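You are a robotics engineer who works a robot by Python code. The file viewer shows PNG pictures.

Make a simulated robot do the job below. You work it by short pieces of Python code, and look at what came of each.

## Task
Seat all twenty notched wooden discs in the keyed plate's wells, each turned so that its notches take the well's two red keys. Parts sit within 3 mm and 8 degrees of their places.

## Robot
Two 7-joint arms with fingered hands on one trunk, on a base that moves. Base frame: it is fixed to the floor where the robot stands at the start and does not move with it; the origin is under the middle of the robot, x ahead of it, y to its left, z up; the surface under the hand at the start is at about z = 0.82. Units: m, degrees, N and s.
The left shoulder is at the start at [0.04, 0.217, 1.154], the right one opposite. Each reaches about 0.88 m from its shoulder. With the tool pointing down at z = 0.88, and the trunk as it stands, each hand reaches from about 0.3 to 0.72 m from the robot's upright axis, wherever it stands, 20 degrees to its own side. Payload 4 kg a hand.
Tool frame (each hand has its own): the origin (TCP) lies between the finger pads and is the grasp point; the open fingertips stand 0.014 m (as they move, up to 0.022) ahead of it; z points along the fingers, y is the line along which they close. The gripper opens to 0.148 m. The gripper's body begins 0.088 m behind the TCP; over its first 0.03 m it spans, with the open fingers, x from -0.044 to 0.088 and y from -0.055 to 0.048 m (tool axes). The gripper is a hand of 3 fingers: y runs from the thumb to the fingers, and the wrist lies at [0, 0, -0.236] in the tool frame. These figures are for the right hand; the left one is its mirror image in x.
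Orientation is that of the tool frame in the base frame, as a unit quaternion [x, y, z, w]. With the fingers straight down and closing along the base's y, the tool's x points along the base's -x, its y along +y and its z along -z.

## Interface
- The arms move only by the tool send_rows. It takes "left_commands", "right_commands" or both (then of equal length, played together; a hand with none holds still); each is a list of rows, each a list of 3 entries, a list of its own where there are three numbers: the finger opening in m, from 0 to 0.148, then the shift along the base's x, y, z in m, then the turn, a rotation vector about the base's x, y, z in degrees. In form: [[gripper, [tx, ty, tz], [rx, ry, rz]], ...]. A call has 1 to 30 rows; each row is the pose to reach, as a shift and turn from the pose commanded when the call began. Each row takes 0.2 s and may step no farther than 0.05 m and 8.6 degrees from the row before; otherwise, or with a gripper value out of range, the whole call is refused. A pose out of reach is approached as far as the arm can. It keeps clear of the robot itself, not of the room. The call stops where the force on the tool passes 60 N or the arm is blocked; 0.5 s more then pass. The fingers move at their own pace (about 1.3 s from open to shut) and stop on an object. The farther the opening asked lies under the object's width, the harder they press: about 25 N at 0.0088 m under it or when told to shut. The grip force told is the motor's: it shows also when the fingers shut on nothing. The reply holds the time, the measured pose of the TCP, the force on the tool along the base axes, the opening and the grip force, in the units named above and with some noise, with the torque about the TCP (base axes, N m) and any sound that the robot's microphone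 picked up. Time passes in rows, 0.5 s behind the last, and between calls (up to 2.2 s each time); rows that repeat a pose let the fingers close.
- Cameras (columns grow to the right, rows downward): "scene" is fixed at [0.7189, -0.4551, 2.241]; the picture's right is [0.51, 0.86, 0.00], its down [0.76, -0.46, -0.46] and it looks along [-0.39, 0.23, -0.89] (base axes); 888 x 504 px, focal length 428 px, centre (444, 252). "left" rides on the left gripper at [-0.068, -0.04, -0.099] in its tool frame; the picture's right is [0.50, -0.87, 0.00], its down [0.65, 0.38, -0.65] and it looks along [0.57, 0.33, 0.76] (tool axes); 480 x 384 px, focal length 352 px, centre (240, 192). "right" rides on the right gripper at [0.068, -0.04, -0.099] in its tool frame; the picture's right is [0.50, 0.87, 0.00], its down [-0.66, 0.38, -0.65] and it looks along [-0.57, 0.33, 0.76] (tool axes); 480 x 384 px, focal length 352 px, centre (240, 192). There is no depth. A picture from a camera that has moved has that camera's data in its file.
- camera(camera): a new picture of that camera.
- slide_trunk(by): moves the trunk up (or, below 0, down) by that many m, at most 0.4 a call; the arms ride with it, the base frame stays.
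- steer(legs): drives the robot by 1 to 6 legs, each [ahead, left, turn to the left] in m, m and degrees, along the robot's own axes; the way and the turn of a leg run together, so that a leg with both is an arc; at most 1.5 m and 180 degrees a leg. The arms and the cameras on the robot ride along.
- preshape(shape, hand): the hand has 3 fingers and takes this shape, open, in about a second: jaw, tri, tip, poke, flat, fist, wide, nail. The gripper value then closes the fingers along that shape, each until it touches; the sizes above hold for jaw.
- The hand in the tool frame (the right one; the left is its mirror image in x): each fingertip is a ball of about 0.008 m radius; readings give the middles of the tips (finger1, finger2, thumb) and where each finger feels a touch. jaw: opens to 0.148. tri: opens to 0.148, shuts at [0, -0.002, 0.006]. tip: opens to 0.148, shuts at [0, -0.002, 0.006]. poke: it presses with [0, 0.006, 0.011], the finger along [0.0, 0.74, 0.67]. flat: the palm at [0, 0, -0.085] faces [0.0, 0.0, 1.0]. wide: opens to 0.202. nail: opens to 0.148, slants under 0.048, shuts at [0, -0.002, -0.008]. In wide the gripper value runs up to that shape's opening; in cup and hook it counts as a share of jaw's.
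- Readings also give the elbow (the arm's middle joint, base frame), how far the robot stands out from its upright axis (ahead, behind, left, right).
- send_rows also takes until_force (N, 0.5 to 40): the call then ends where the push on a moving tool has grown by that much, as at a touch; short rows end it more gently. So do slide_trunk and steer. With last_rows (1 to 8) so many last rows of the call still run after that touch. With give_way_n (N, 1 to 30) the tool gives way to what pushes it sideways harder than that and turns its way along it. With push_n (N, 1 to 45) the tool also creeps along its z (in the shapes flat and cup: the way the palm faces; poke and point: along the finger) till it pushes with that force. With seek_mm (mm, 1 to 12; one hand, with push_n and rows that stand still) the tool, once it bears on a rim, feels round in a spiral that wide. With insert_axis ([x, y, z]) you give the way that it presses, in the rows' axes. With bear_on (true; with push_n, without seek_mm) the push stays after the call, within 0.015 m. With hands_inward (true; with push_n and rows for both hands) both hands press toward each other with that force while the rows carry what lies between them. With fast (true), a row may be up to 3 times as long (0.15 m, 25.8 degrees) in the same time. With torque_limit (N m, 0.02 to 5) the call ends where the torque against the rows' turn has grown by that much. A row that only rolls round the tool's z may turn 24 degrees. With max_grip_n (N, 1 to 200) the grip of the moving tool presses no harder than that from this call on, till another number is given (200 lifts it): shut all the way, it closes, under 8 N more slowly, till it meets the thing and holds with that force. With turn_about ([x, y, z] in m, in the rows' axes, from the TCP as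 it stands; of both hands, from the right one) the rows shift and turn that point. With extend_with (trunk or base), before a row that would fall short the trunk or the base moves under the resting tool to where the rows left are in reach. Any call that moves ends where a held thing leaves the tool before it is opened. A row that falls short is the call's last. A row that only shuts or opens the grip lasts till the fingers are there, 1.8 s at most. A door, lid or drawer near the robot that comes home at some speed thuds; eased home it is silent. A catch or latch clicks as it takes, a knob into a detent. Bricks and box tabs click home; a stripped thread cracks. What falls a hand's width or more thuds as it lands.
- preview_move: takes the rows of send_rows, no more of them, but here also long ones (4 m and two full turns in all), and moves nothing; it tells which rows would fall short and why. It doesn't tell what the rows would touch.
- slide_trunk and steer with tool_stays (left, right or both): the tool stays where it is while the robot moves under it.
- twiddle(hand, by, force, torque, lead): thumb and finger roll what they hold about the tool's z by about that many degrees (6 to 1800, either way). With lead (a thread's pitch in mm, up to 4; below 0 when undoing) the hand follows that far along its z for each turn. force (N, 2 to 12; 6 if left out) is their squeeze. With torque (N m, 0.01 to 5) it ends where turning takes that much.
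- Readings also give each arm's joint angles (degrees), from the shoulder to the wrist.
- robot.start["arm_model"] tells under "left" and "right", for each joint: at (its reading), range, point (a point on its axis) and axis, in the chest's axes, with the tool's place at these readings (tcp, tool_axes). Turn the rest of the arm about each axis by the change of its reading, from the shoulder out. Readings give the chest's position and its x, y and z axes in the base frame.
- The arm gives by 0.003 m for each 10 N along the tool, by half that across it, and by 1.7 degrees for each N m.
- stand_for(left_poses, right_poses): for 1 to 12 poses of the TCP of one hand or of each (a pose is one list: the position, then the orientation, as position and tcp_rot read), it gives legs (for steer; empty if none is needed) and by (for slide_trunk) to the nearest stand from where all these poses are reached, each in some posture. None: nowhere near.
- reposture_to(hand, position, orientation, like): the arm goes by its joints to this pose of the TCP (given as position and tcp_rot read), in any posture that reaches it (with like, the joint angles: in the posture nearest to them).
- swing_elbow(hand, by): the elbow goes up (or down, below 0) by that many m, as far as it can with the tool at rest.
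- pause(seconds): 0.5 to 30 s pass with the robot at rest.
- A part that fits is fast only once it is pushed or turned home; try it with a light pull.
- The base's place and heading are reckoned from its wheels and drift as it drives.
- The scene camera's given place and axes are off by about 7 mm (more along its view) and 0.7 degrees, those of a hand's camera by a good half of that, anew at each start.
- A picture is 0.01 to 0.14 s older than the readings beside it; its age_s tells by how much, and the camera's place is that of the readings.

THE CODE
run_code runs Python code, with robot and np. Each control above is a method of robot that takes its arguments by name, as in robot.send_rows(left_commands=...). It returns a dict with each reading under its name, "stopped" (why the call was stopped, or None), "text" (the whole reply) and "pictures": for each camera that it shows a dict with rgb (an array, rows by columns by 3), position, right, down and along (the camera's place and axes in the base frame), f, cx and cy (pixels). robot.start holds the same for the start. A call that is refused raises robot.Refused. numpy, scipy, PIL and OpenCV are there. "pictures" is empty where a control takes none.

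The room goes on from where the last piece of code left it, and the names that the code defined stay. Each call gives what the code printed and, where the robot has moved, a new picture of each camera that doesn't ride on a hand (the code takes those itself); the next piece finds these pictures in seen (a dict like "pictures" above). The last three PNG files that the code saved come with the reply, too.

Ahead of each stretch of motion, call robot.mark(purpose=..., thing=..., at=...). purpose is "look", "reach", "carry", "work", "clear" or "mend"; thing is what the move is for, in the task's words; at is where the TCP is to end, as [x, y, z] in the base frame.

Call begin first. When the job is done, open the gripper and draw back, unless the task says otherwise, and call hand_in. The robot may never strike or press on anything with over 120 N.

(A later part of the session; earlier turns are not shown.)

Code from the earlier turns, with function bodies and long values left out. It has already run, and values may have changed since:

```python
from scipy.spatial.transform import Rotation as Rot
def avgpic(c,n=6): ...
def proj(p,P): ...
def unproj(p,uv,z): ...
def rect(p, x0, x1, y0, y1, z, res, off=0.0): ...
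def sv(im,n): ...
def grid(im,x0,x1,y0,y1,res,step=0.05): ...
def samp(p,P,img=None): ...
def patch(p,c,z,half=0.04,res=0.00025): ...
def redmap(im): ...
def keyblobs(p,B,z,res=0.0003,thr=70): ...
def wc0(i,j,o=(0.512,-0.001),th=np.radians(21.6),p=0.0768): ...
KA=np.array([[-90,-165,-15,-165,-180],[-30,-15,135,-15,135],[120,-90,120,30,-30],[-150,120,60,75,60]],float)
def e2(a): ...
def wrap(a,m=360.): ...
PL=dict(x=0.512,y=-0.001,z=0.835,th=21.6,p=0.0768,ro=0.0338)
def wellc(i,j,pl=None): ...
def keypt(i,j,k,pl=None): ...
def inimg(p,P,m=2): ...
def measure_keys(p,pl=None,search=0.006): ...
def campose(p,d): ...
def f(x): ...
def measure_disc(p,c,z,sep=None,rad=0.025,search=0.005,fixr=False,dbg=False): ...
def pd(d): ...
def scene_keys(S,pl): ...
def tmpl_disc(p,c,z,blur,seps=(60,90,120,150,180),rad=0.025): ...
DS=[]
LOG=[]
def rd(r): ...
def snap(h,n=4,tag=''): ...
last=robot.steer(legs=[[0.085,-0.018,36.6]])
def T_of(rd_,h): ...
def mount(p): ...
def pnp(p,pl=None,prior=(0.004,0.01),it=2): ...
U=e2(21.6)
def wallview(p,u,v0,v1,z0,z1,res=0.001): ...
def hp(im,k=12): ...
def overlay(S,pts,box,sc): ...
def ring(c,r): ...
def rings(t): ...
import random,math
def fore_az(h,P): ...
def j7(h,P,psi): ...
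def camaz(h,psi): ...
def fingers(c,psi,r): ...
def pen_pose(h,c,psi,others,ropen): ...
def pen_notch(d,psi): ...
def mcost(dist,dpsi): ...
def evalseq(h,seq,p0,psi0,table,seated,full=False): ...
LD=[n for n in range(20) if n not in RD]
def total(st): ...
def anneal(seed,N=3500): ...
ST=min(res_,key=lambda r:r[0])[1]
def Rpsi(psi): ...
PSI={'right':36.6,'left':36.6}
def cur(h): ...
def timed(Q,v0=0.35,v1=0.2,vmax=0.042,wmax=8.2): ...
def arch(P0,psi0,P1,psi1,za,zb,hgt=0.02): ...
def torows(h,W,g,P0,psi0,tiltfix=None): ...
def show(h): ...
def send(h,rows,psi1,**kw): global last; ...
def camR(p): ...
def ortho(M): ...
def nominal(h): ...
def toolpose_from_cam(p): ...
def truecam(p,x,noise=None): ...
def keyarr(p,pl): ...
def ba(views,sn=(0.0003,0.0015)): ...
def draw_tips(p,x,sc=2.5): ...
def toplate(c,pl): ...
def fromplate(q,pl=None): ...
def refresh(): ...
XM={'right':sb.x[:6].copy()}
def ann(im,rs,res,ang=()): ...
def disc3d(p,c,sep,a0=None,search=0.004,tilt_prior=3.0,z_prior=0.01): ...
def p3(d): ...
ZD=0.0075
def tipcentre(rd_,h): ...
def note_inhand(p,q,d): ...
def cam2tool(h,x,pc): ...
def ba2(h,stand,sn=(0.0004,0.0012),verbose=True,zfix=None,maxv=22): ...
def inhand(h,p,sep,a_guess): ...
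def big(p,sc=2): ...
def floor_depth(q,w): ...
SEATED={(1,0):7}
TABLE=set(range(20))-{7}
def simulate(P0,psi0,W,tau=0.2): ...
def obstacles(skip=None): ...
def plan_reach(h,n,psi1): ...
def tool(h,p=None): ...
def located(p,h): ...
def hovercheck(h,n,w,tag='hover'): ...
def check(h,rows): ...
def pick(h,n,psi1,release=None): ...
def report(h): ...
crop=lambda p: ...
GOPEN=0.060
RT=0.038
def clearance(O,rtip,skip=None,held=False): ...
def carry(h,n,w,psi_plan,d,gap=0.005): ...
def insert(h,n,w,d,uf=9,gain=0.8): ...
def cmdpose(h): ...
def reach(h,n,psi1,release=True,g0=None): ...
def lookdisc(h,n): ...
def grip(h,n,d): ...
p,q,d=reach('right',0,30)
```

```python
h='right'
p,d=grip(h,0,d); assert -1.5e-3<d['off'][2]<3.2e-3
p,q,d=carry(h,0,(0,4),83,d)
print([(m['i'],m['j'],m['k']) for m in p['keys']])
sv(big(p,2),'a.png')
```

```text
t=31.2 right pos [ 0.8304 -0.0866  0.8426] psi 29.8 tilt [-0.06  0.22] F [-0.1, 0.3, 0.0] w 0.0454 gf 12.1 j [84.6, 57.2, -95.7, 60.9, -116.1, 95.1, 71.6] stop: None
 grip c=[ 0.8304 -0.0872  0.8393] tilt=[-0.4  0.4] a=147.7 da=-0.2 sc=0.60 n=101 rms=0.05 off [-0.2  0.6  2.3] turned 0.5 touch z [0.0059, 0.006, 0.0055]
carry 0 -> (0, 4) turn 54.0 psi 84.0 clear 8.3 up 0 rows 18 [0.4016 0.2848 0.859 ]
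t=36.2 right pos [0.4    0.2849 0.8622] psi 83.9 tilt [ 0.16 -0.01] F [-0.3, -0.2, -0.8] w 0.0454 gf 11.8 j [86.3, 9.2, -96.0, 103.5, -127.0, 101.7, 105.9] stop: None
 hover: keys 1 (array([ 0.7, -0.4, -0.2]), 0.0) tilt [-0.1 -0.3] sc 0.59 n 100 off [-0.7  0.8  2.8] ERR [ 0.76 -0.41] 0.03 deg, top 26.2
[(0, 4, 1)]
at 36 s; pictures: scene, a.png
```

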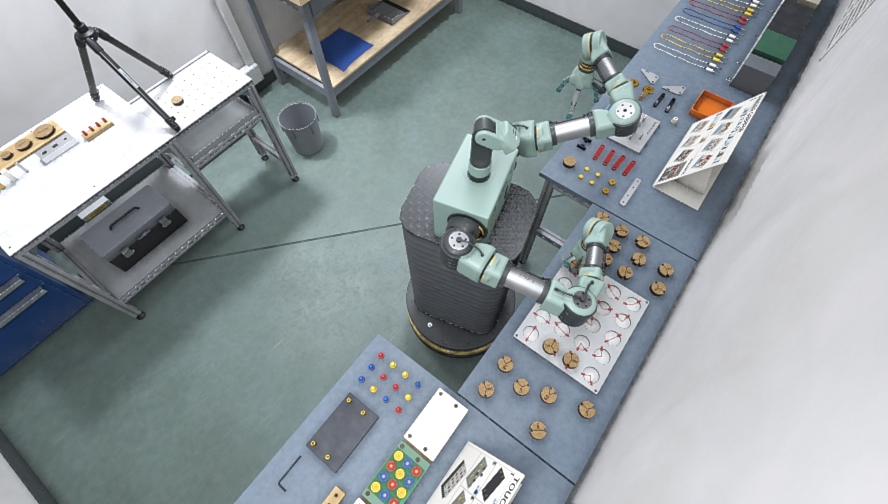

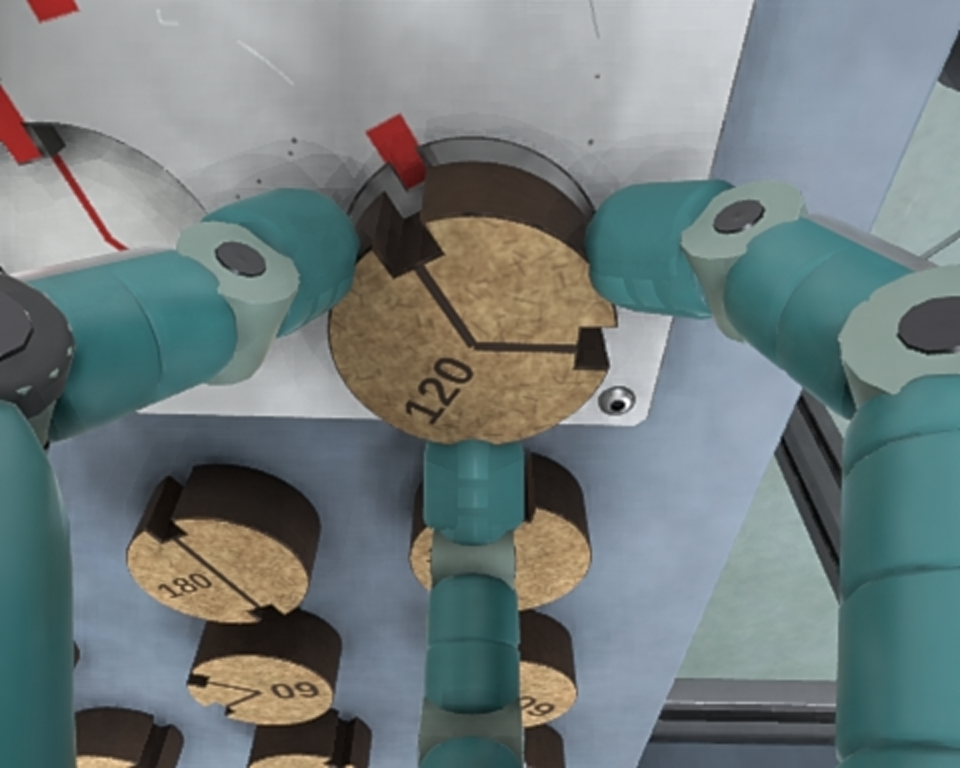

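```python
def insert(h,n,w,d,uf=9,gain=0.8):
    P0,psi0,tl=tool(h); e=d['err']*gain; tot=max(0.0115,0.0133-d['off'][2])-d['top']
    assert np.hypot(*d['err'][:2])<0.006 and abs(d['erra'])<5 and d['score']>0.4 and np.abs(d['tilt']).max()<3
    k=int(np.ceil((-tot-0.0025)/0.0032)); zs=[-0.0007]+list(np.linspace(-0.0025,tot,k+1))
    W=np.array([[P0[0]+e[0],P0[1]+e[1],P0[2]+z,psi0+d['erra']*gain] for z in zs])
    send(h,torows(h,W,0.035,P0,psi0),psi0+d['erra'],until_force=uf); report(h)
    p,q,d=hovercheck(h,n,w,'seated'); print(' touch z',[x[2] if x else None for x in last.get(h+'_touch',[])])
    return p,q,d
def grip(h,n,d):
    P0,psi0,tl=tool(h); assert d['score']>0.4 and np.hypot(*d['off'][:2])<0.008
    e=Rpsi(psi0).apply(d['off']-np.r_[-0.0002,-0.0002,0.0013])
    fr=np.array([0.25,0.7,0.93,1.0]); fx=np.array([0.85,0.85,0.85,0.85])
    W=np.c_[P0[:2]+fx[:,None]*e[:2],P0[2]+fr*e[2],np.full(4,psi0)]
    rows=torows(h,W,GOPEN,P0,psi0); rows.append([0.035]+rows[-1][1:])
    send(h,rows,psi0,max_grip_n=12); TABLE.discard(n); report(h)
    p=snap(h,6,'grip'); located(p,h)
    d=inhand(h,p,DS[n]['sep'],DS[n]['a']); print(' grip',p3(d),'off',(d['off']*1e3).round(1),'turned %.1f'%(d['a']-DS[n]['a']),'touch z',[x[2] if x else None for x in last.get(h+'_touch',[])])
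    return p,d
p,q,d=insert(h,0,(0,4),d)
sv(big(p,2),'a.png')
```

```text
t=37.8 right pos [0.401  0.286  0.8472] psi 83.9 tilt [ 0.16 -0.01] F [1.1, -0.9, 3.2] w 0.0459 gf 12.4 j [84.9, 9.0, -96.8, 102.6, -128.0, 100.6, 105.9] stop: None
 seated: keys 0 None tilt [-0.3 -0.3] sc 0.59 n 98 off [-0.3  0.9  2.3] ERR [-0.6 -0.6] 0.07 deg, top 12.3
 touch z [0.005, 0.0049, 0.0065]
at 38 s; pictures: scene, a.png
```

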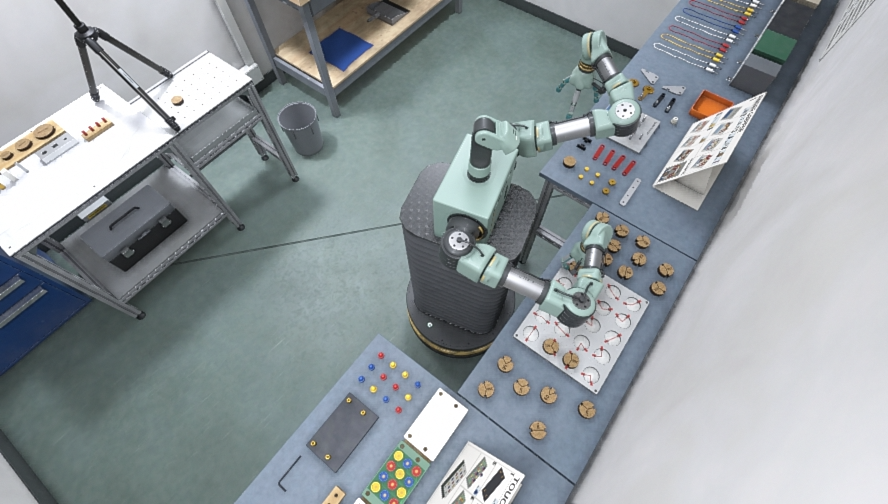

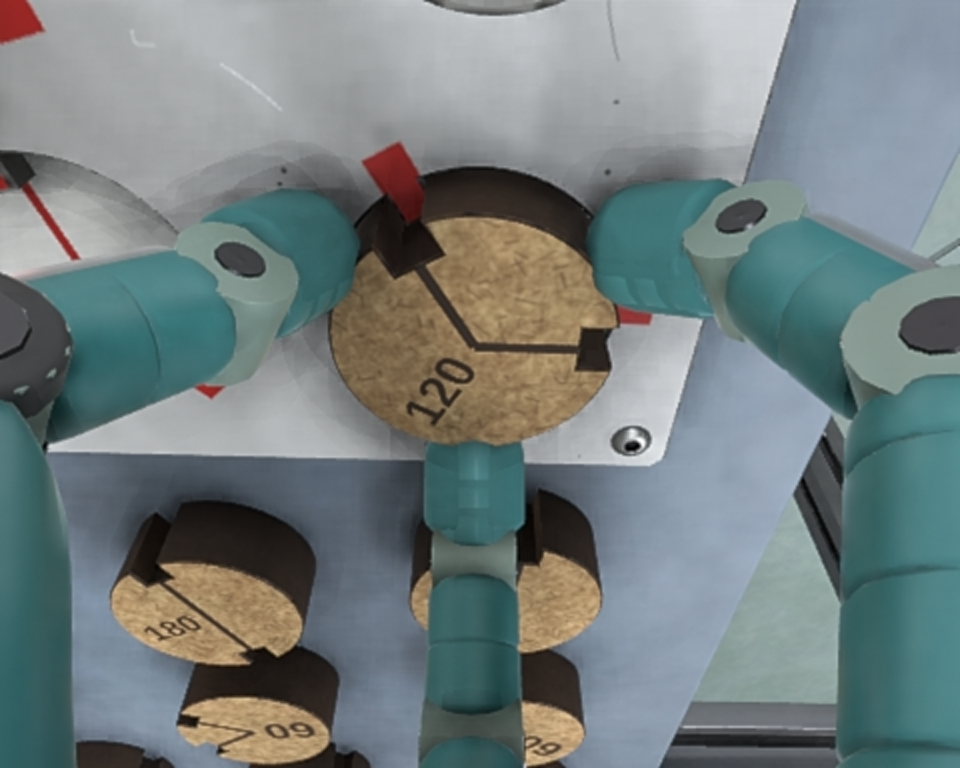

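```python
SEATED[(0,4)]=0
def j7(h,P,psi): return 67.8+fore_az(h,P)-psi if h=='right' else -(67.8-fore_az(h,P)+psi)
def pen_pose(h,c,psi,others,ropen):
    pen=np.where(np.abs(j7(h,c,psi))>148,1e3,0.)
    room=0.815-np.asarray(c)@U; ext=0.079*np.cos(np.radians(camaz(h,psi)-21.7))+0.03
    pen+=np.where(room-ext<0.02,1e3,0)
    if len(others):
        F=fingers(c,psi,ropen); gap=np.linalg.norm(F[:,:,None,:]-np.array(others)[None,None],axis=-1).min((1,2))-0.025-0.0105
        pen+=np.clip(0.007-gap,0,None)*1500+np.where(gap<0.003,50,0)
    return pen
_src_ok=True
def total(st):
    sr=[(n,st['w'][n]) for n in st['r']]; sl=[(n,st['w'][n]) for n in st['l']]
    return evalseq('right',sr,P_R,PSI['right'],TABLE,list(SEATED))+evalseq('left',sl,(0.25,0.55),-60,LD,list(SEATED)+[w for n,w in sr])
def anneal2(st,total,seed,N,T0=4,keys='rl'):
    rnd=random.Random(seed); c=total(st); best=(c,st); ns=list(st['w'])
    for it in range(N):
        T=T0*(1-it/N)**2+0.1; s2=dict(w=dict(st['w']),r=st['r'][:],l=st['l'][:]); x=rnd.random()
        if x<0.35:
            a=rnd.choice(ns); o=[n for n in ns if n!=a and DS[n]['sep']==DS[a]['sep']]
            if not o: continue
            b=rnd.choice(o); s2['w'][a],s2['w'][b]=s2['w'][b],s2['w'][a]
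        else:
            L=s2[rnd.choice(keys)]
            if len(L)<2: continue
            a,b=rnd.sample(range(len(L)),2)
            if x<0.68: L[a],L[b]=L[b],L[a]
            else: L.insert(b,L.pop(a))
        c2=total(s2)
        if c2<c or rnd.random()<math.exp((c-c2)/T): st,c=s2,c2
        if c<best[0]: best=(c,st)
    return best
P_R=tool('right')[0][:2]
st=dict(w={n:w for n,w in ST['w'].items() if n in TABLE},r=[n for n in ST['r'] if n in TABLE],l=ST['l'][:]); print(total(st))
res_=[anneal2(st,total,k,3000) for k in range(2)]; print([round(r[0],1) for r in res_])
ST=min(res_,key=lambda r:r[0])[1]
sr=[(n,ST['w'][n]) for n in ST['r']]; sl=[(n,ST['w'][n]) for n in ST['l']]
PR=evalseq('right',sr,P_R,PSI['right'],TABLE,list(SEATED),True); PLf=evalseq('left',sl,(0.25,0.55),-60,LD,list(SEATED)+[w for n,w in sr],True)
for P in (PR,PLf):
    print(P[0])
    for x in P[1]: print(x,DS[x[0]]['sep'])
_sim=simulate
def simulate(P0,psi0,W,tau=0.2):
    O=_sim(P0,psi0,W,tau); cu=(O[:,:2]+0.079*e2(camaz(HAND,O[:,3])))@U+0.03
    assert cu.max()<0.803,('wall',cu.max())
    return O
HAND='right'
```

```text
497.57751511569325
[np.float64(495.4), np.float64(497.6)]
189.96950166458456
(8, (0, 1), 81.0, 129.6) 150
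(5, (1, 3), 129.0, 65.7) 120
(3, (2, 2), 72.0, 142.7) 60
(2, (0, 0), 117.0, 170.6) 180
(10, (3, 0), 111.0, 261.6) 90
(1, (2, 3), 252.0, 231.9) 120
305.46353318136534
(19, (3, 3), -60.0, -23.5) 90
(12, (0, 3), -45.0, -83.9) 60
(17, (3, 2), -75.0, -97.2) 180
(11, (2, 4), -114.0, -69.5) 180
(13, (3, 1), -72.0, -74.8) 90
(6, (3, 4), -75.0, -6.8) 150
(9, (1, 4), -27.0, -47.9) 150
(16, (1, 2), -57.0, -59.4) 90
(18, (2, 1), -42.0, -67.6) 60
(15, (0, 2), -63.0, -57.2) 60
(14, (1, 1), -42.0, 5.8) 180
at 38 s; pictures: none, as the robot has not moved
```

```python
def cycle(h,n,w,psi_pick,psi_place,release=True,first=None):
    ims=[]
    p,q,d=first or reach(h,n,psi_pick,release=release); ims.append(big(p,1))
    try:
        p,d=grip(h,n,d); ims.append(big(p,1))
        assert -2.5e-3<d['off'][2]<3.3e-3 and np.abs(d['tilt']).max()<2.5 and d['score']>0.45,'grip'
        p,q,d=carry(h,n,w,psi_place,d); ims.append(big(p,1))
        p,q,d=insert(h,n,w,d); ims.append(big(p,1))
        globals()['dlast']=d
        assert d['top']<0.0158 and np.hypot(*d['err'][:2])<0.002 and abs(d['erra'])<3,'not seated'
        SEATED[w]=n
    finally:
        while len(ims)<4: ims.append(ims[0]*0)
        sv(np.vstack([np.hstack(ims[:2]),np.hstack(ims[2:])]),'d%d.png'%n)
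cycle('right',8,(0,1),81,129.6)
```

```text
reach 8 psi 81 clear 3.7 up 12 rows 19 [ 0.5878 -0.2287  0.8602]
t=42.8 right pos [ 0.5876 -0.2273  0.8576] psi 81.3 tilt [0. 0.] F [0.3, 0.2, -0.3] w 0.0597 gf 0.1 j [89.9, 101.0, -102.5, 126.3, -126.5, 95.6, 42.3] stop: None
 above: keys 1 c=[ 0.587  -0.2282  0.8397] tilt=[-0.6 -0.2] a=168.7 da=0.2 sc=0.60 n=156 rms=0.07 off [ 0.3 -0.7 19.1] vs map [-0.8  0.5] 0.6
t=46.9 right pos [ 0.5895 -0.2277  0.843 ] psi 81.3 tilt [0. 0.] F [0.4, 0.9, 0.2] w 0.0475 gf 11.7 j [88.6, 100.0, -105.0, 125.0, -126.5, 91.1, 44.3] stop: None
 grip c=[ 0.5896 -0.2282  0.8408] tilt=[-0.5 -0.3] a=169.5 da=0.3 sc=0.60 n=103 rms=0.05 off [-0.3  0.6  0.7] turned 0.8 touch z [0.0047, 0.0048, 0.0047]
carry 8 -> (0, 1) turn 47.2 psi 128.5 clear 6.7 up 0 rows 12 [0.4861 0.0733 0.8574]
t=51.9 right pos [0.4844 0.0735 0.8572] psi 128.5 tilt [-0.1  -0.21] F [0.8, 0.1, 0.3] w 0.0475 gf 11.8 j [89.6, 45.5, -103.5, 133.4, -129.4, 96.4, 57.8] stop: None
 hover: keys 6 (array([0.1, 0.1, 0.6]), 0.28) tilt [-0.6 -0.8] sc 0.58 n 104 off [-0.6  0.4  0.9] ERR [2.07 0.25] 0.07 deg, top 24.0
t=53.4 right pos [0.4854 0.0726 0.8464] psi 128.5 tilt [-0.05 -0.1 ] F [-1.4, 1.6, 0.4] w 0.0475 gf 12.0 j [88.3, 45.6, -104.2, 132.7, -130.7, 95.5, 57.5] stop: None
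 seated: keys 3 (array([-0.4,  0.2, -1.3]), 0.09) tilt [-0.5 -0.9] sc 0.59 n 103 off [-0.8  0.4  0.8] ERR [0.22 0.75] 0.46 deg, top 13.9
 touch z [0.0054, 0.0049, 0.005]
at 53 s; pictures: scene, d8.png
```

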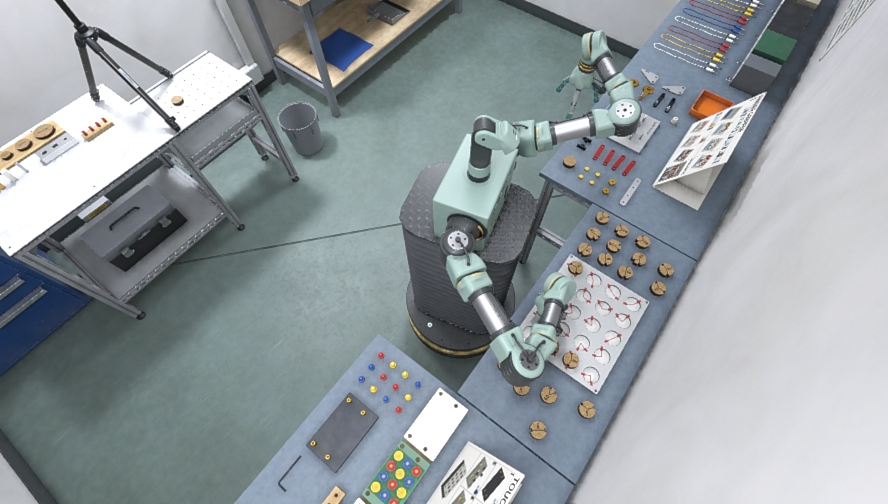

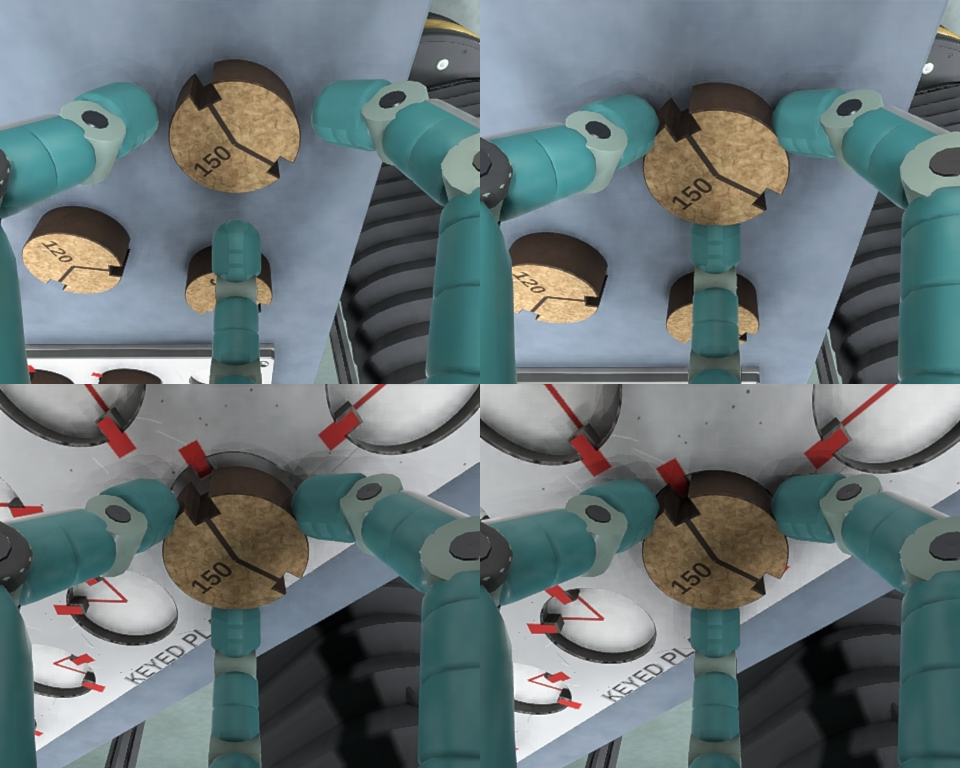

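```python
def insert(h,n,w,d,uf=9,gain=0.85):
    P0,psi0,tl=tool(h); e=d['err']*gain; tot=max(0.0112,0.0128-d['off'][2])-d['top']
    assert np.hypot(*d['err'][:2])<0.006 and abs(d['erra'])<5 and d['score']>0.4 and np.abs(d['tilt']).max()<3
    k=int(np.ceil((-tot-0.0025)/0.0032)); zs=[-0.0007]+list(np.linspace(-0.0025,tot,k+1))
    W=np.array([[P0[0]+e[0],P0[1]+e[1],P0[2]+z,psi0+d['erra']*gain] for z in zs])
    send(h,torows(h,W,0.035,P0,psi0),psi0+d['erra'],until_force=uf); report(h)
    p,q,d=hovercheck(h,n,w,'seated'); print(' touch z',[x[2] if x else None for x in last.get(h+'_touch',[])])
    return p,q,d
ba2('right',1,zfix=0.8322)
cycle('right',5,(1,3),129,65.7)
ba2('right',1,zfix=0.8322)
cycle('right',3,(2,2),72,142.7)
```

```text
BA 10 mount [-3.01  4.4   4.03] [0.23 0.27 0.26] plate [ 0.5134  0.0026  0.8322 21.7116] sd [0.18 0.18 0.3 ]
reach 5 psi 129 clear 3.8 up 15 rows 12 [ 0.6399 -0.1281  0.8602]
t=56.7 right pos [ 0.6416 -0.1261  0.857 ] psi 128.9 tilt [0.05 0.1 ] F [-0.2, 0.3, 0.0] w 0.0607 gf 0.1 j [95.6, 81.1, -109.1, 116.6, -123.0, 92.3, 6.2] stop: None
 above: keys 3 c=[ 0.6395 -0.1279  0.8399] tilt=[-0.4 -0.5] a=70.3 da=-0.3 sc=0.59 n=157 rms=0.07 off [ 0.5  2.3 17.3] vs map [-0.5  0.2] 0.3
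t=58.7 right pos [ 0.6379 -0.1291  0.8426] psi 128.9 tilt [0.05 0.1 ] F [-0.3, -0.3, 0.2] w 0.0484 gf 12.4 j [93.3, 81.2, -109.7, 116.5, -123.4, 89.3, 7.5] stop: None
 grip c=[ 0.6378 -0.1296  0.84  ] tilt=[-0.4 -0.4] a=70.2 da=-0.2 sc=0.59 n=105 rms=0.06 off [-0.4 -0.1  1. ] turned -0.1 touch z [0.0047, 0.0054, 0.0051]
carry 5 -> (1, 3) turn -63.5 psi 65.4 clear 7.0 up 0 rows 14 [0.4994 0.2423 0.8577]
t=62.9 right pos [0.4996 0.2418 0.8577] psi 65.8 tilt [-0.03 -0.16] F [0.0, 0.4, 0.1] w 0.0484 gf 12.1 j [84.7, 22.3, -94.0, 101.9, -128.5, 102.7, 108.7] stop: None
 hover: keys 7 (array([ 0.5, -0.4,  0.4]), 0.13) tilt [-0.7  0.1] sc 0.59 n 104 off [-0.5 -0.3  1.1] ERR [-1.7   1.38] -0.06 deg, top 24.2
t=64.6 right pos [0.4993 0.2441 0.8455] psi 65.8 tilt [-0.03 -0.16] F [-1.0, -0.9, 0.8] w 0.0484 gf 11.9 j [83.5, 21.9, -94.5, 101.1, -129.3, 101.8, 108.9] stop: None
 seated: keys 5 (array([ 0.8,  0.2, -1.1]), 0.08) tilt [-0.3  0. ] sc 0.60 n 102 off [-0.4 -0.3  1.1] ERR [-0.91 -0.65] -0.32 deg, top 12.7
 touch z [0.0045, 0.0048, 0.0047]
BA 13 mount [-3.08  4.4   4.08] [0.21 0.29 0.21] plate [ 0.5133  0.0027  0.8322 21.7288] sd [0.17 0.16 0.3 ]
reach 3 psi 72 clear 3.7 up 12 rows 14 [ 0.704  -0.0689  0.8602]
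t=68.6 right pos [ 0.7038 -0.0712  0.8604] psi 71.6 tilt [0.25 0.04] F [-0.4, -0.3, -0.3] w 0.0603 gf 0.1 j [90.0, 69.5, -100.9, 100.9, -120.6, 94.6, 58.1] stop: None
 above: keys 6 c=[ 0.7037 -0.0686  0.8398] tilt=[-0.5 -0.1] a=72.6 da=-0.8 sc=0.59 n=156 rms=0.06 off [-2.6  0.  21.1] vs map [-0.4  0.3] 1.5
t=70.5 right pos [ 0.7042 -0.067   0.8396] psi 71.6 tilt [0.25 0.04] F [0.1, -0.3, -0.3] w 0.0484 gf 11.8 j [86.9, 68.2, -100.8, 99.6, -120.6, 91.3, 59.7] stop: None
 grip c=[ 0.7042 -0.0647  0.8407] tilt=[-0.5  0. ] a=71.5 da=-0.8 sc=0.59 n=107 rms=0.04 off [-0.1  0.1 -0.9] turned -1.1 touch z [0.0047, 0.0048, 0.0052]
carry 3 -> (2, 2) turn 70.3 psi 141.8 clear 5.1 up 0 rows 13 [0.5983 0.2002 0.8558]
t=74.4 right pos [0.5955 0.1981 0.8564] psi 142.2 tilt [-0.07  0.15] F [1.1, 0.7, -0.8] w 0.0484 gf 12.0 j [91.5, 31.0, -103.6, 94.4, -117.2, 91.8, 20.3] stop: None
 hover: keys 11 (array([ 0.6, -0.5, -0. ]), 0.09) tilt [-0.8 -0.6] sc 0.59 n 108 off [-0.6 -0.2 -0.5] ERR [2.62 1.4 ] 0.32 deg, top 24.1
t=75.8 right pos [0.5991 0.2004 0.8493] psi 142.0 tilt [ 0.11 -0.04] F [-1.4, -0.6, 6.0] w 0.048 gf 12.2 j [90.6, 30.6, -103.8, 93.1, -117.4, 91.1, 19.9] stop: None
 seated: keys 11 (array([ 0.5, -0.3,  0.4]), 0.1) tilt [-0.2 -1.9] sc 0.59 n 109 off [-0.7  0.2 -0.9] ERR [-0.45 -0.09] 0.30 deg, top 17.4
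 touch z [0.0053, 0.0048, 0.005]
Traceback (most recent call last):
  File "code33", line 13, in <module>
    cycle('right',3,(2,2),72,142.7)
    ~~~~~^^^^^^^^^^^^^^^^^^^^^^^^^^
  File "code32", line 11, in cycle
    assert d['top']<0.0158 and np.hypot(*d['err'][:2])<0.002 and abs(d['erra'])<3,'not seated'
           ^^^^^^^^^^^^^^^^^^^^^^^^^^^^^^^^^^^^^^^^^^^^^^^^^^^^^^^^^^^^^^^^^^^^^^
AssertionError: not seated
at 76 s; pictures: scene, d5.png, d3.png
```

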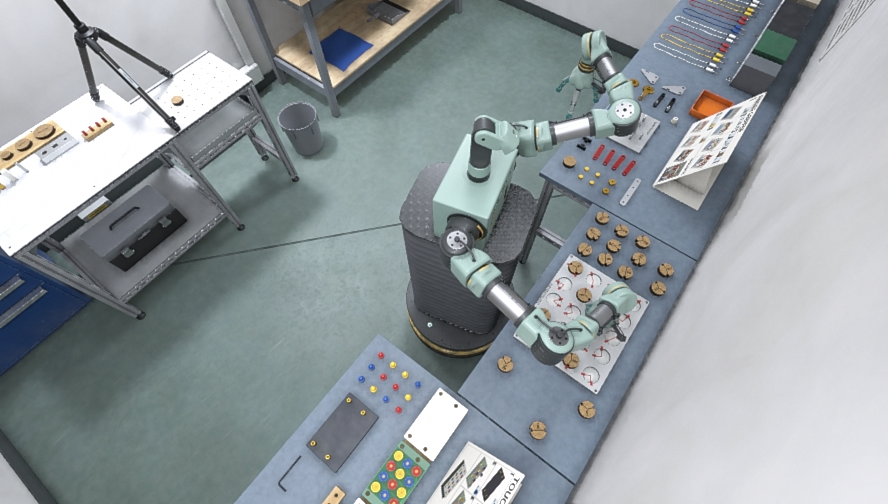

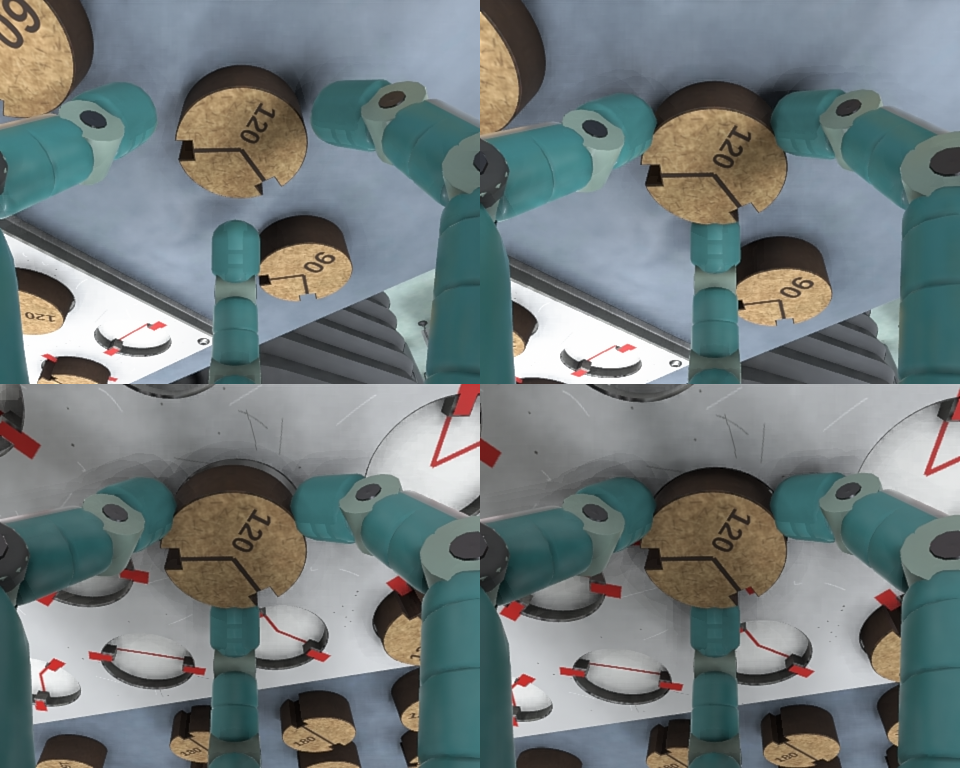

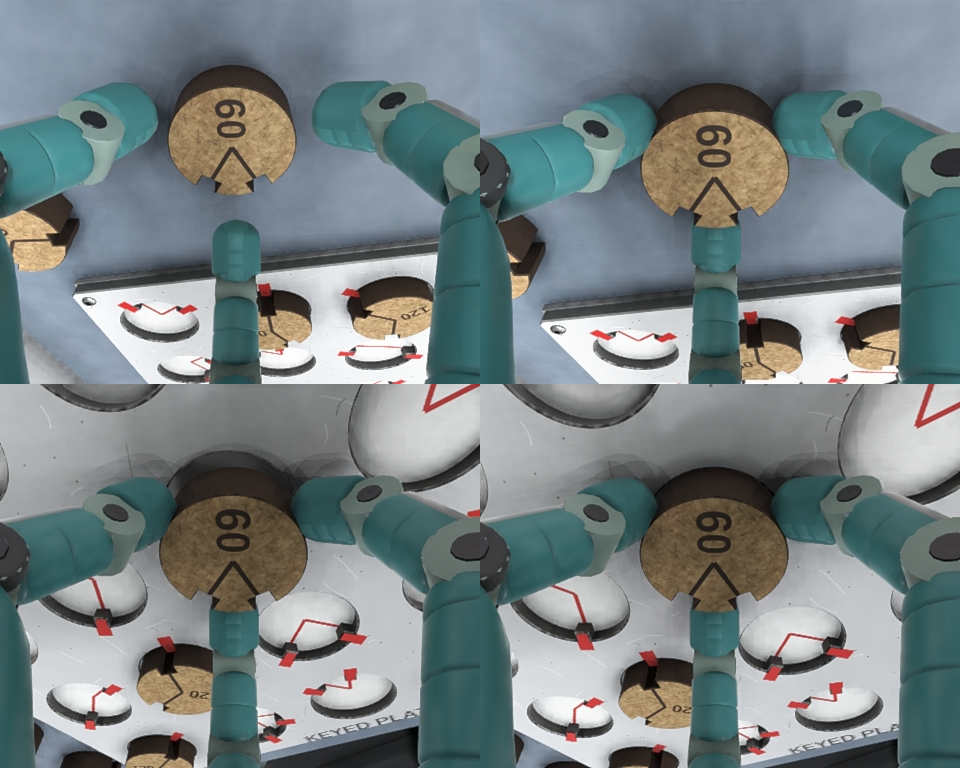

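```python
h='right'
robot.mark(purpose='work',thing='notched wooden disc (60)',at=[float(x) for x in np.r_[wellc(2,2),PL['z']+0.014]])
send(h,[[0.035,[-0.0011,-0.0003,0.001],[0,0,0]],[0.035,[-0.0012,-0.0003,0.0],[0,0,0]],[0.035,[-0.0012,-0.0003,-0.001],[0,0,0]]],PSI[h],until_force=10)
p,q,d=hovercheck(h,3,(2,2),'seated'); print(last['right_touch'])
for w in SEATED:
    n=SEATED[w]; 
    for pp in LOG[-8:]:
        if pp['hand']!='right' or len(pp.get('keys',[]))<4: continue
        c=np.r_[wellc(*w),PL['z']+0.0125]
        if not inimg(pp if False else truecam(pp,XM[h]),c,25): continue
        qq,_,_=pnp(truecam(pp,XM[h]),prior=(0.0006,0.0015)); dd=disc3d(qq,c,DS[n]['sep'],PL['th']+KA[w],search=0.003)
        if dd: print(w,pp['tag'],((dd['c']-np.r_[wellc(*w),PL['z']])*1e3).round(1),dd['tilt'].round(1),'%.1f'%(dd['a']-PL['th']-KA[w]),dd['n'])
sv(big(p,2),'a.png')
```

```text
t=76.7 right pos [0.5974 0.1992 0.846 ] psi 141.9 tilt [-0.11  0.04] F [-0.8, 0.1, 2.2] w 0.0484 gf 11.9 j [90.4, 30.6, -103.8, 93.2, -117.5, 91.0, 20.1] stop: None
 seated: keys 11 (array([0.1, 0.2, 0.1]), 0.1) tilt [-0.1 -0.3] sc 0.59 n 108 off [-0.2  0.  -0.5] ERR [0.03 0.21] -0.71 deg, top 14.3
[[0.0229, 0.0129, 0.0074], [-0.0222, 0.0127, 0.0064], [-0.0003, -0.0252, 0.0053]]
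(1, 0) above [-0.1  0.9 12.2] [-0.3  0. ] 1.4 117
(1, 0) grip [ 0.4 -0.1 12.8] [-0.5  0.1] 1.2 65
(2, 0) above [-3.   6.9  8.9] [ 0.6 -0.3] -0.8 73
(1, 3) hover [-0.2  2.  15.1] [-6.5  6.7] 17.3 63
(1, 3) seated [ 0.9  0.7 12.7] [-0.3  0. ] 0.3 102
(1, 3) hover [-1.9  0.6 11.5] [-0.1  0. ] 1.6 103
(1, 3) seated [-2.1  0.6 11.5] [-0.1  0. ] 1.7 97
(1, 3) seated [-2.4  0.7 11.4] [-0.1  0.1] 1.7 100
at 77 s; pictures: scene, a.png
```

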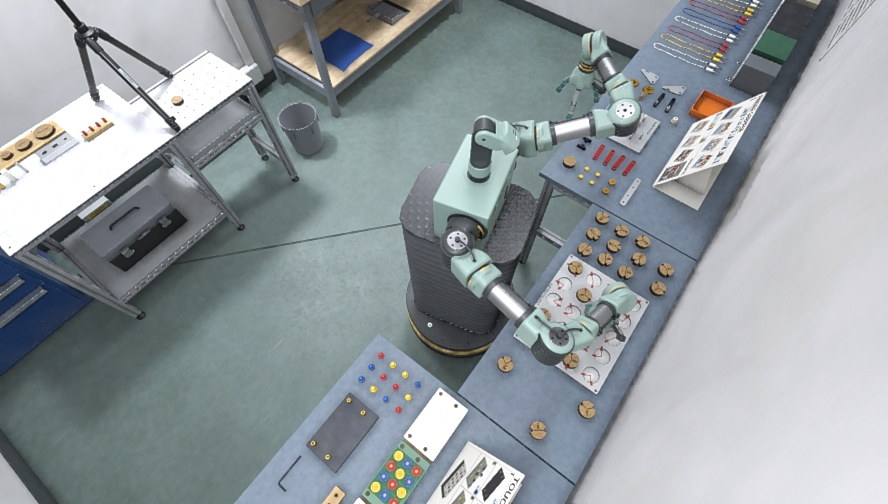

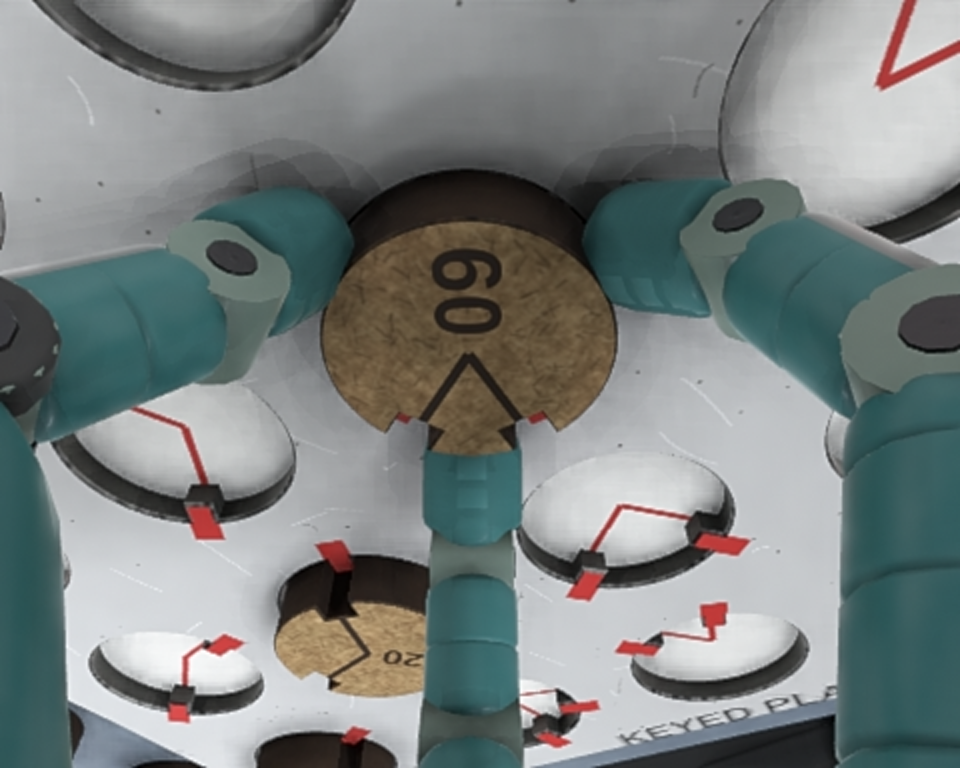

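```python
SEATED[(2,2)]=3
CH={}; CPSI={}; HIST=[]
def meas(h):
    P0,psi0,tl=tool(h); F=np.array(last[h+'_contact_force'])
    if np.linalg.norm(F)>1.8: P0=P0-F*np.array([0.00015,0.00015,0.0003])
    return P0,psi0,tl
CH['right'],CPSI['right'],_=meas('right')
def send(h,rows,psi1,**kw):
    global last
    last=robot.send_rows(**{h+'_commands':rows},**kw); PSI[h]=psi1; show(h)
    if last['stopped'] or 'push_n' in kw: CH[h]=None
    elif CH.get(h) is not None: CH[h]=CH[h]+np.array(rows[-1][1]); CPSI[h]=CPSI[h]+(psi1-CPSI[h])
    return last
def update(h,K,tag):
    M,psi,tl=meas(h)
    if CH.get(h) is None: CH[h],CPSI[h]=M,psi; return
    inn=M-CH[h]; HIST.append((h,tag,inn,psi-CPSI[h],last[h+'_joint angles'])); print('  innov',(inn*1e3).round(1),'%.1f'%(psi-CPSI[h]))
    CH[h]=CH[h]+K*inn; CPSI[h]+=K*(psi-CPSI[h])
def tfix(tl): return -0.7*tl*np.array([1,1,0]) if np.abs(tl[:2]).max()>0.35 else None
def reach(h,n,psi1,release=True,g0=None):
    Pc,psi0=CH[h],CPSI[h]; P0,_,tl=tool(h); P0=np.r_[Pc[:2],max(P0[2],Pc[2])+0.001] if release else Pc.copy(); tgt=np.r_[DS[n]['c'],PL['z']+0.029]
    for up in np.arange(0,0.03,0.003):
        W=timed(arch(P0,psi0,tgt,psi1,PL['z']+0.032+up,PL['z']+0.032+up*0.5,0.014),v0=0.3,v1=0.2); cl=clearance(simulate(P0,psi0,W),RT)
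        if cl>0.0035: break
    rows=torows(h,W,GOPEN if g0 is None else np.linspace(g0,GOPEN,len(W)+1)[1:],Pc,psi0,tiltfix=tfix(tl))
    if release: rows=[[GOPEN,[0,0,round(float(P0[2]-Pc[2]),5)],[0,0,0]]]+rows
    print('reach',n,'psi',psi1,'clear %.1f up %.0f rows %d'%(cl*1e3,up*1e3,len(rows)),tgt.round(4))
    assert cl>0.002; check(h,rows)
    robot.mark(purpose='reach',thing='notched wooden disc (%d)'%DS[n]['sep'],at=[float(x) for x in np.r_[DS[n]['c'],PL['z']+0.009]])
    send(h,rows,psi1); report(h)
    out=lookdisc(h,n); update(h,0.5,'above'); return out
def grip(h,n,d):
    M,psi0,tl=tool(h); assert d['score']>0.4 and np.hypot(*d['off'][:2])<0.008
    e=M+Rpsi(psi0).apply(d['off']-np.r_[-0.0002,0,0.0015])-CH[h]; P0=CH[h].copy()
    fr=np.array([0.25,0.7,0.93,1.0])
    W=np.c_[np.tile(P0[:2]+e[:2],(4,1)),P0[2]+fr*e[2],np.full(4,CPSI[h])]
    rows=torows(h,W,GOPEN,P0,CPSI[h]); rows.append([0.035]+rows[-1][1:])
    send(h,rows,CPSI[h],max_grip_n=12); TABLE.discard(n); report(h)
    p=snap(h,6,'grip'); located(p,h); update(h,0.35,'grip')
    d=inhand(h,p,DS[n]['sep'],DS[n]['a']); print(' grip',p3(d),'off',(d['off']*1e3).round(1),'turned %.1f'%(d['a']-DS[n]['a']),'touch z',[x[2] if x else None for x in last.get(h+'_touch',[])])
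    return p,d
def carry(h,n,w,psi_plan,d,gap=0.0045):
    _,psim,tl=tool(h); P0,psi0=CH[h].copy(),CPSI[h]; per=180 if DS[n]['sep']==180 else 360
    D=wrap(PL['th']+KA[w]-d['a'],per); D+=per*round((psi_plan-psim-D)/per); psi1=float(psim+D); DS[n]['a_now']=d['a']+D
    tgt=np.r_[wellc(*w),PL['z']+0.0195+gap]-Rpsi(psi1).apply(d['off'])
    for up in np.arange(0,0.03,0.003):
        W=timed(arch(P0,psi0,tgt,psi1,PL['z']+0.033+up*0.7,PL['z']+0.039+up,0.016),v0=0.3,v1=0.15); cl=clearance(simulate(P0,psi0,W),0.0305,held=True)
        if cl>0.004: break
    rows=torows(h,W,0.035,P0,psi0,tiltfix=tfix(tl))
    print('carry',n,'->',w,'turn %.1f'%D,'psi %.1f'%psi1,'clear %.1f up %.0f rows %d'%(cl*1e3,up*1e3,len(rows)),tgt.round(4))
    assert cl>0.002; check(h,rows)
    robot.mark(purpose='carry',thing='notched wooden disc (%d)'%DS[n]['sep'],at=[float(x) for x in tgt-[0,0,gap+0.007]])
    send(h,rows,psi1); report(h)
    out=hovercheck(h,n,w); update(h,KH,'hover'); return out
KH=0.6
def insert(h,n,w,d,uf=9):
    M,psim,tl=tool(h); P0,psi0=CH[h].copy(),CPSI[h]
    assert np.hypot(*d['err'][:2])<0.006 and abs(d['erra'])<5 and d['score']>0.4 and np.abs(d['tilt']).max()<3
    e=M+np.r_[d['err'][:2],max(0.0112,0.0128-d['off'][2])-d['top']]-P0; psi1=float(psim+d['erra']); tot=e[2]
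    k=int(np.ceil((-tot-0.0025)/0.0032)); zs=[-0.0007]+list(np.linspace(-0.0025,tot,k+1))
    W=np.array([[P0[0]+e[0],P0[1]+e[1],P0[2]+z,psi1] for z in zs]); print(' shift',(e*1e3).round(1))
    send(h,torows(h,W,0.035,P0,psi0),psi1,until_force=uf); report(h)
    p,q,d=hovercheck(h,n,w,'seated'); update(h,0.35,'seated'); print(' touch z',[x[2] if x else None for x in last.get(h+'_touch',[])])
    return p,q,d
ba2('right',1,zfix=0.8322)
cycle('right',2,(0,0),117,170.6)
```

```text
BA 18 mount [-3.03  4.36  4.08] [0.2  0.28 0.15] plate [ 0.5133  0.0027  0.8322 21.7768] sd [0.14 0.13 0.3 ]
reach 2 psi 117 clear 3.9 up 12 rows 15 [ 0.7687 -0.1605  0.8612]
t=80.8 right pos [ 0.7703 -0.1574  0.859 ] psi 117.3 tilt [0.12 0.2 ] F [-0.2, 0.0, -0.3] w 0.0605 gf 0.1 j [95.8, 73.1, -109.4, 83.7, -113.6, 90.9, -7.8] stop: None
 above: keys 2 c=[ 0.7692 -0.1592  0.8393] tilt=[-0.3 -0.6] a=-120.9 da=-0.8 sc=0.59 n=156 rms=0.08 off [ 2.   0.8 18.8] vs map [0.5 1.3] 0.9
  innov [ 0.4  2.8 -2.8] 0.4
t=82.8 right pos [ 0.7701 -0.1603  0.8407] psi 117.3 tilt [0.12 0.2 ] F [0.0, 0.9, 0.3] w 0.0493 gf 12.1 j [93.0, 72.8, -109.2, 82.7, -112.5, 87.7, -7.1] stop: None
  innov [ 0.8 -0.5 -0. ] 0.1
 grip c=[ 0.77   -0.1607  0.8414] tilt=[-0.3 -0.6] a=-121.2 da=-0.7 sc=0.59 n=105 rms=0.05 off [-0.4  0.3  0. ] turned -0.3 touch z [0.0052, 0.0048, 0.0048]
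carry 2 -> (0, 0) turn 53.0 psi 170.3 clear 5.5 up 0 rows 12 [0.5137 0.0029 0.8562]
t=86.2 right pos [0.5145 0.0049 0.8587] psi 170.0 tilt [-0.11  0.01] F [0.2, 0.0, -1.0] w 0.049 gf 11.8 j [94.0, 59.1, -110.4, 136.2, -128.4, 91.7, 7.2] stop: None
 hover: keys 1 (array([-0.9, -0.6,  0.2]), 0.0) tilt [-0.  -0.7] sc 0.59 n 105 off [-0.8  0.2  0.5] ERR [-0.77 -0.95] 0.60 deg, top 26.9
  innov [1.4 1.7 2.8] -0.3
 shift [ -0.2  -0.3 -13.4]
t=87.8 right pos [0.5124 0.0026 0.8461] psi 170.8 tilt [-0.23  0.02] F [-0.1, 0.3, 4.6] w 0.0492 gf 11.9 j [92.3, 59.1, -111.2, 135.7, -130.1, 90.5, 6.9] stop: None
 seated: keys 0 None tilt [-0.2 -0.3] sc 0.59 n 97 off [-0.6 -0.2  0.5] ERR [-0.06  2.03] -0.63 deg, top 12.3
  innov [-1.2 -2.2 -0.3] 0.3
 touch z [0.0075, 0.0075, 0.0053]
Traceback (most recent call last):
  File "code35", line 67, in <module>
    cycle('right',2,(0,0),117,170.6)
    ~~~~~^^^^^^^^^^^^^^^^^^^^^^^^^^^
  File "code32", line 11, in cycle
    assert d['top']<0.0158 and np.hypot(*d['err'][:2])<0.002 and abs(d['erra'])<3,'not seated'
           ^^^^^^^^^^^^^^^^^^^^^^^^^^^^^^^^^^^^^^^^^^^^^^^^^^^^^^^^^^^^^^^^^^^^^^
AssertionError: not seated
at 88 s; pictures: scene, d2.png
```

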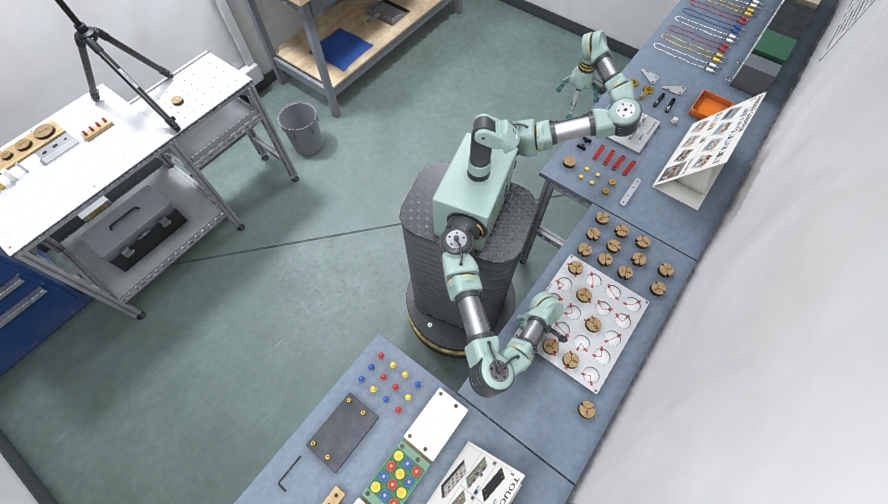

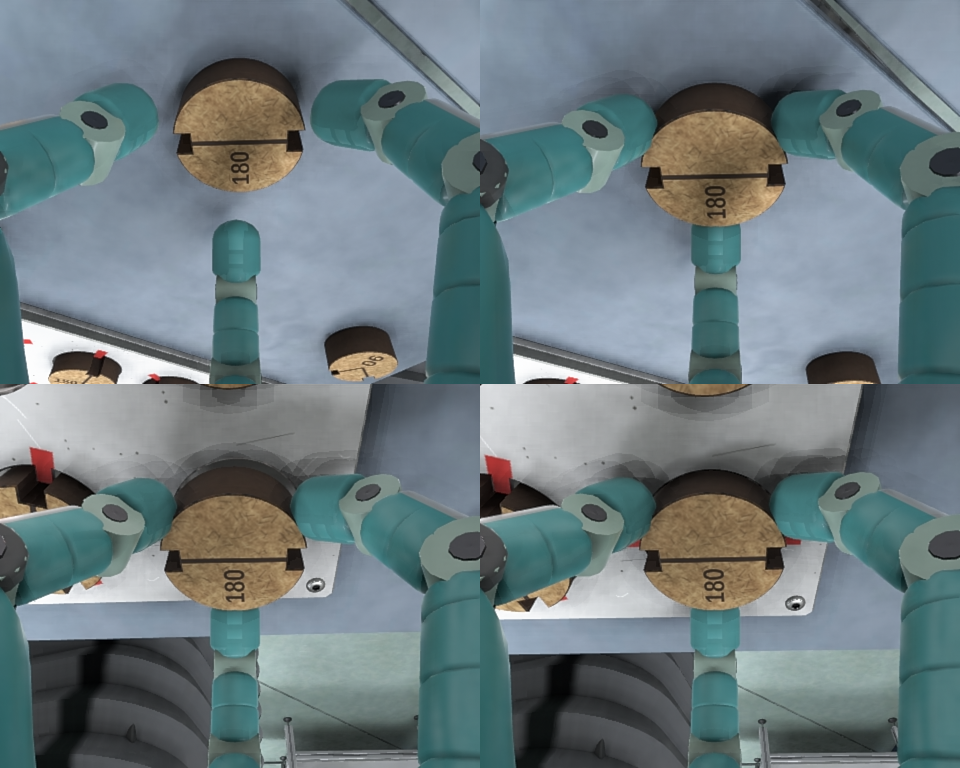

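```python
SEATED[(0,0)]=2
A=[];Bq=[]
for p in LOG:
    if p['hand']=='right' and p['stand']==1:
        tc,Rc=toolpose_from_cam(p); tr,Rr=T_of(p['rd'],'right'); A.append(np.r_[(tc-tr)*1e3,(Rot.from_matrix(Rc)*Rr.inv()).as_rotvec(degrees=True)])
        if len(p.get('keys',[]))>=6:
            q0=truecam(p,XM['right']); q,mk,s=pnp(q0,prior=(0.003,0.002),it=1); tp=q['position']-Rot.from_rotvec(s.x[3:]).apply(q0['position']-tc)
            Bq.append(np.r_[(tc-tp)*1e3,(tr-tp)*1e3,np.degrees(s.x[3:])])
A=np.array(A);Bq=np.array(Bq); print(A.mean(0).round(2),A.std(0).round(2)); print(Bq.mean(0).round(2),Bq.std(0).round(2),len(Bq))
print('fused',((Bq[:,:3]+Bq[:,3:6])/2).std(0).round(2))
hv=[p for p in LOG if p['tag']=='hover']; ws=[(1,0),(2,0),(0,4),(0,1),(1,3),(2,2),(0,0)]
ims=[]
for p,w in zip(hv,ws):
    q,_,_=pnp(truecam(p,XM['right']),prior=(0.0006,0.0015)); a0=np.degrees(np.arctan2(*(q['position'][:2]-wellc(*w))[::-1]))
    aa=a0+np.arange(-60,60,0.25); rr=np.arange(0.032,0.021,-0.0001)
    G=np.concatenate([wellc(*w)+rr[:,None,None]*e2(aa)[None],np.full((len(rr),len(aa),1),PL['z'])],-1); im=np.clip(samp(q,G)*1.4,0,255); im[50,::8]=[0,255,0]; ims.append(im)
ims.append(ims[0]*0)
sv(np.hstack([np.vstack(ims[:4]),np.vstack(ims[4:])]),'a.png')
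```

```text
[ 0.36 -0.28 -0.4   0.01 -0.04  0.01] [0.99 0.83 0.95 0.08 0.07 0.08]
[ 0.   -0.06 -0.18 -0.24  0.01  0.43 -0.    0.02  0.01] [0.35 0.42 0.47 0.61 0.61 0.58 0.05 0.04 0.08] 14
fused [0.38 0.41 0.4 ]
at 88 s; pictures: a.png
```

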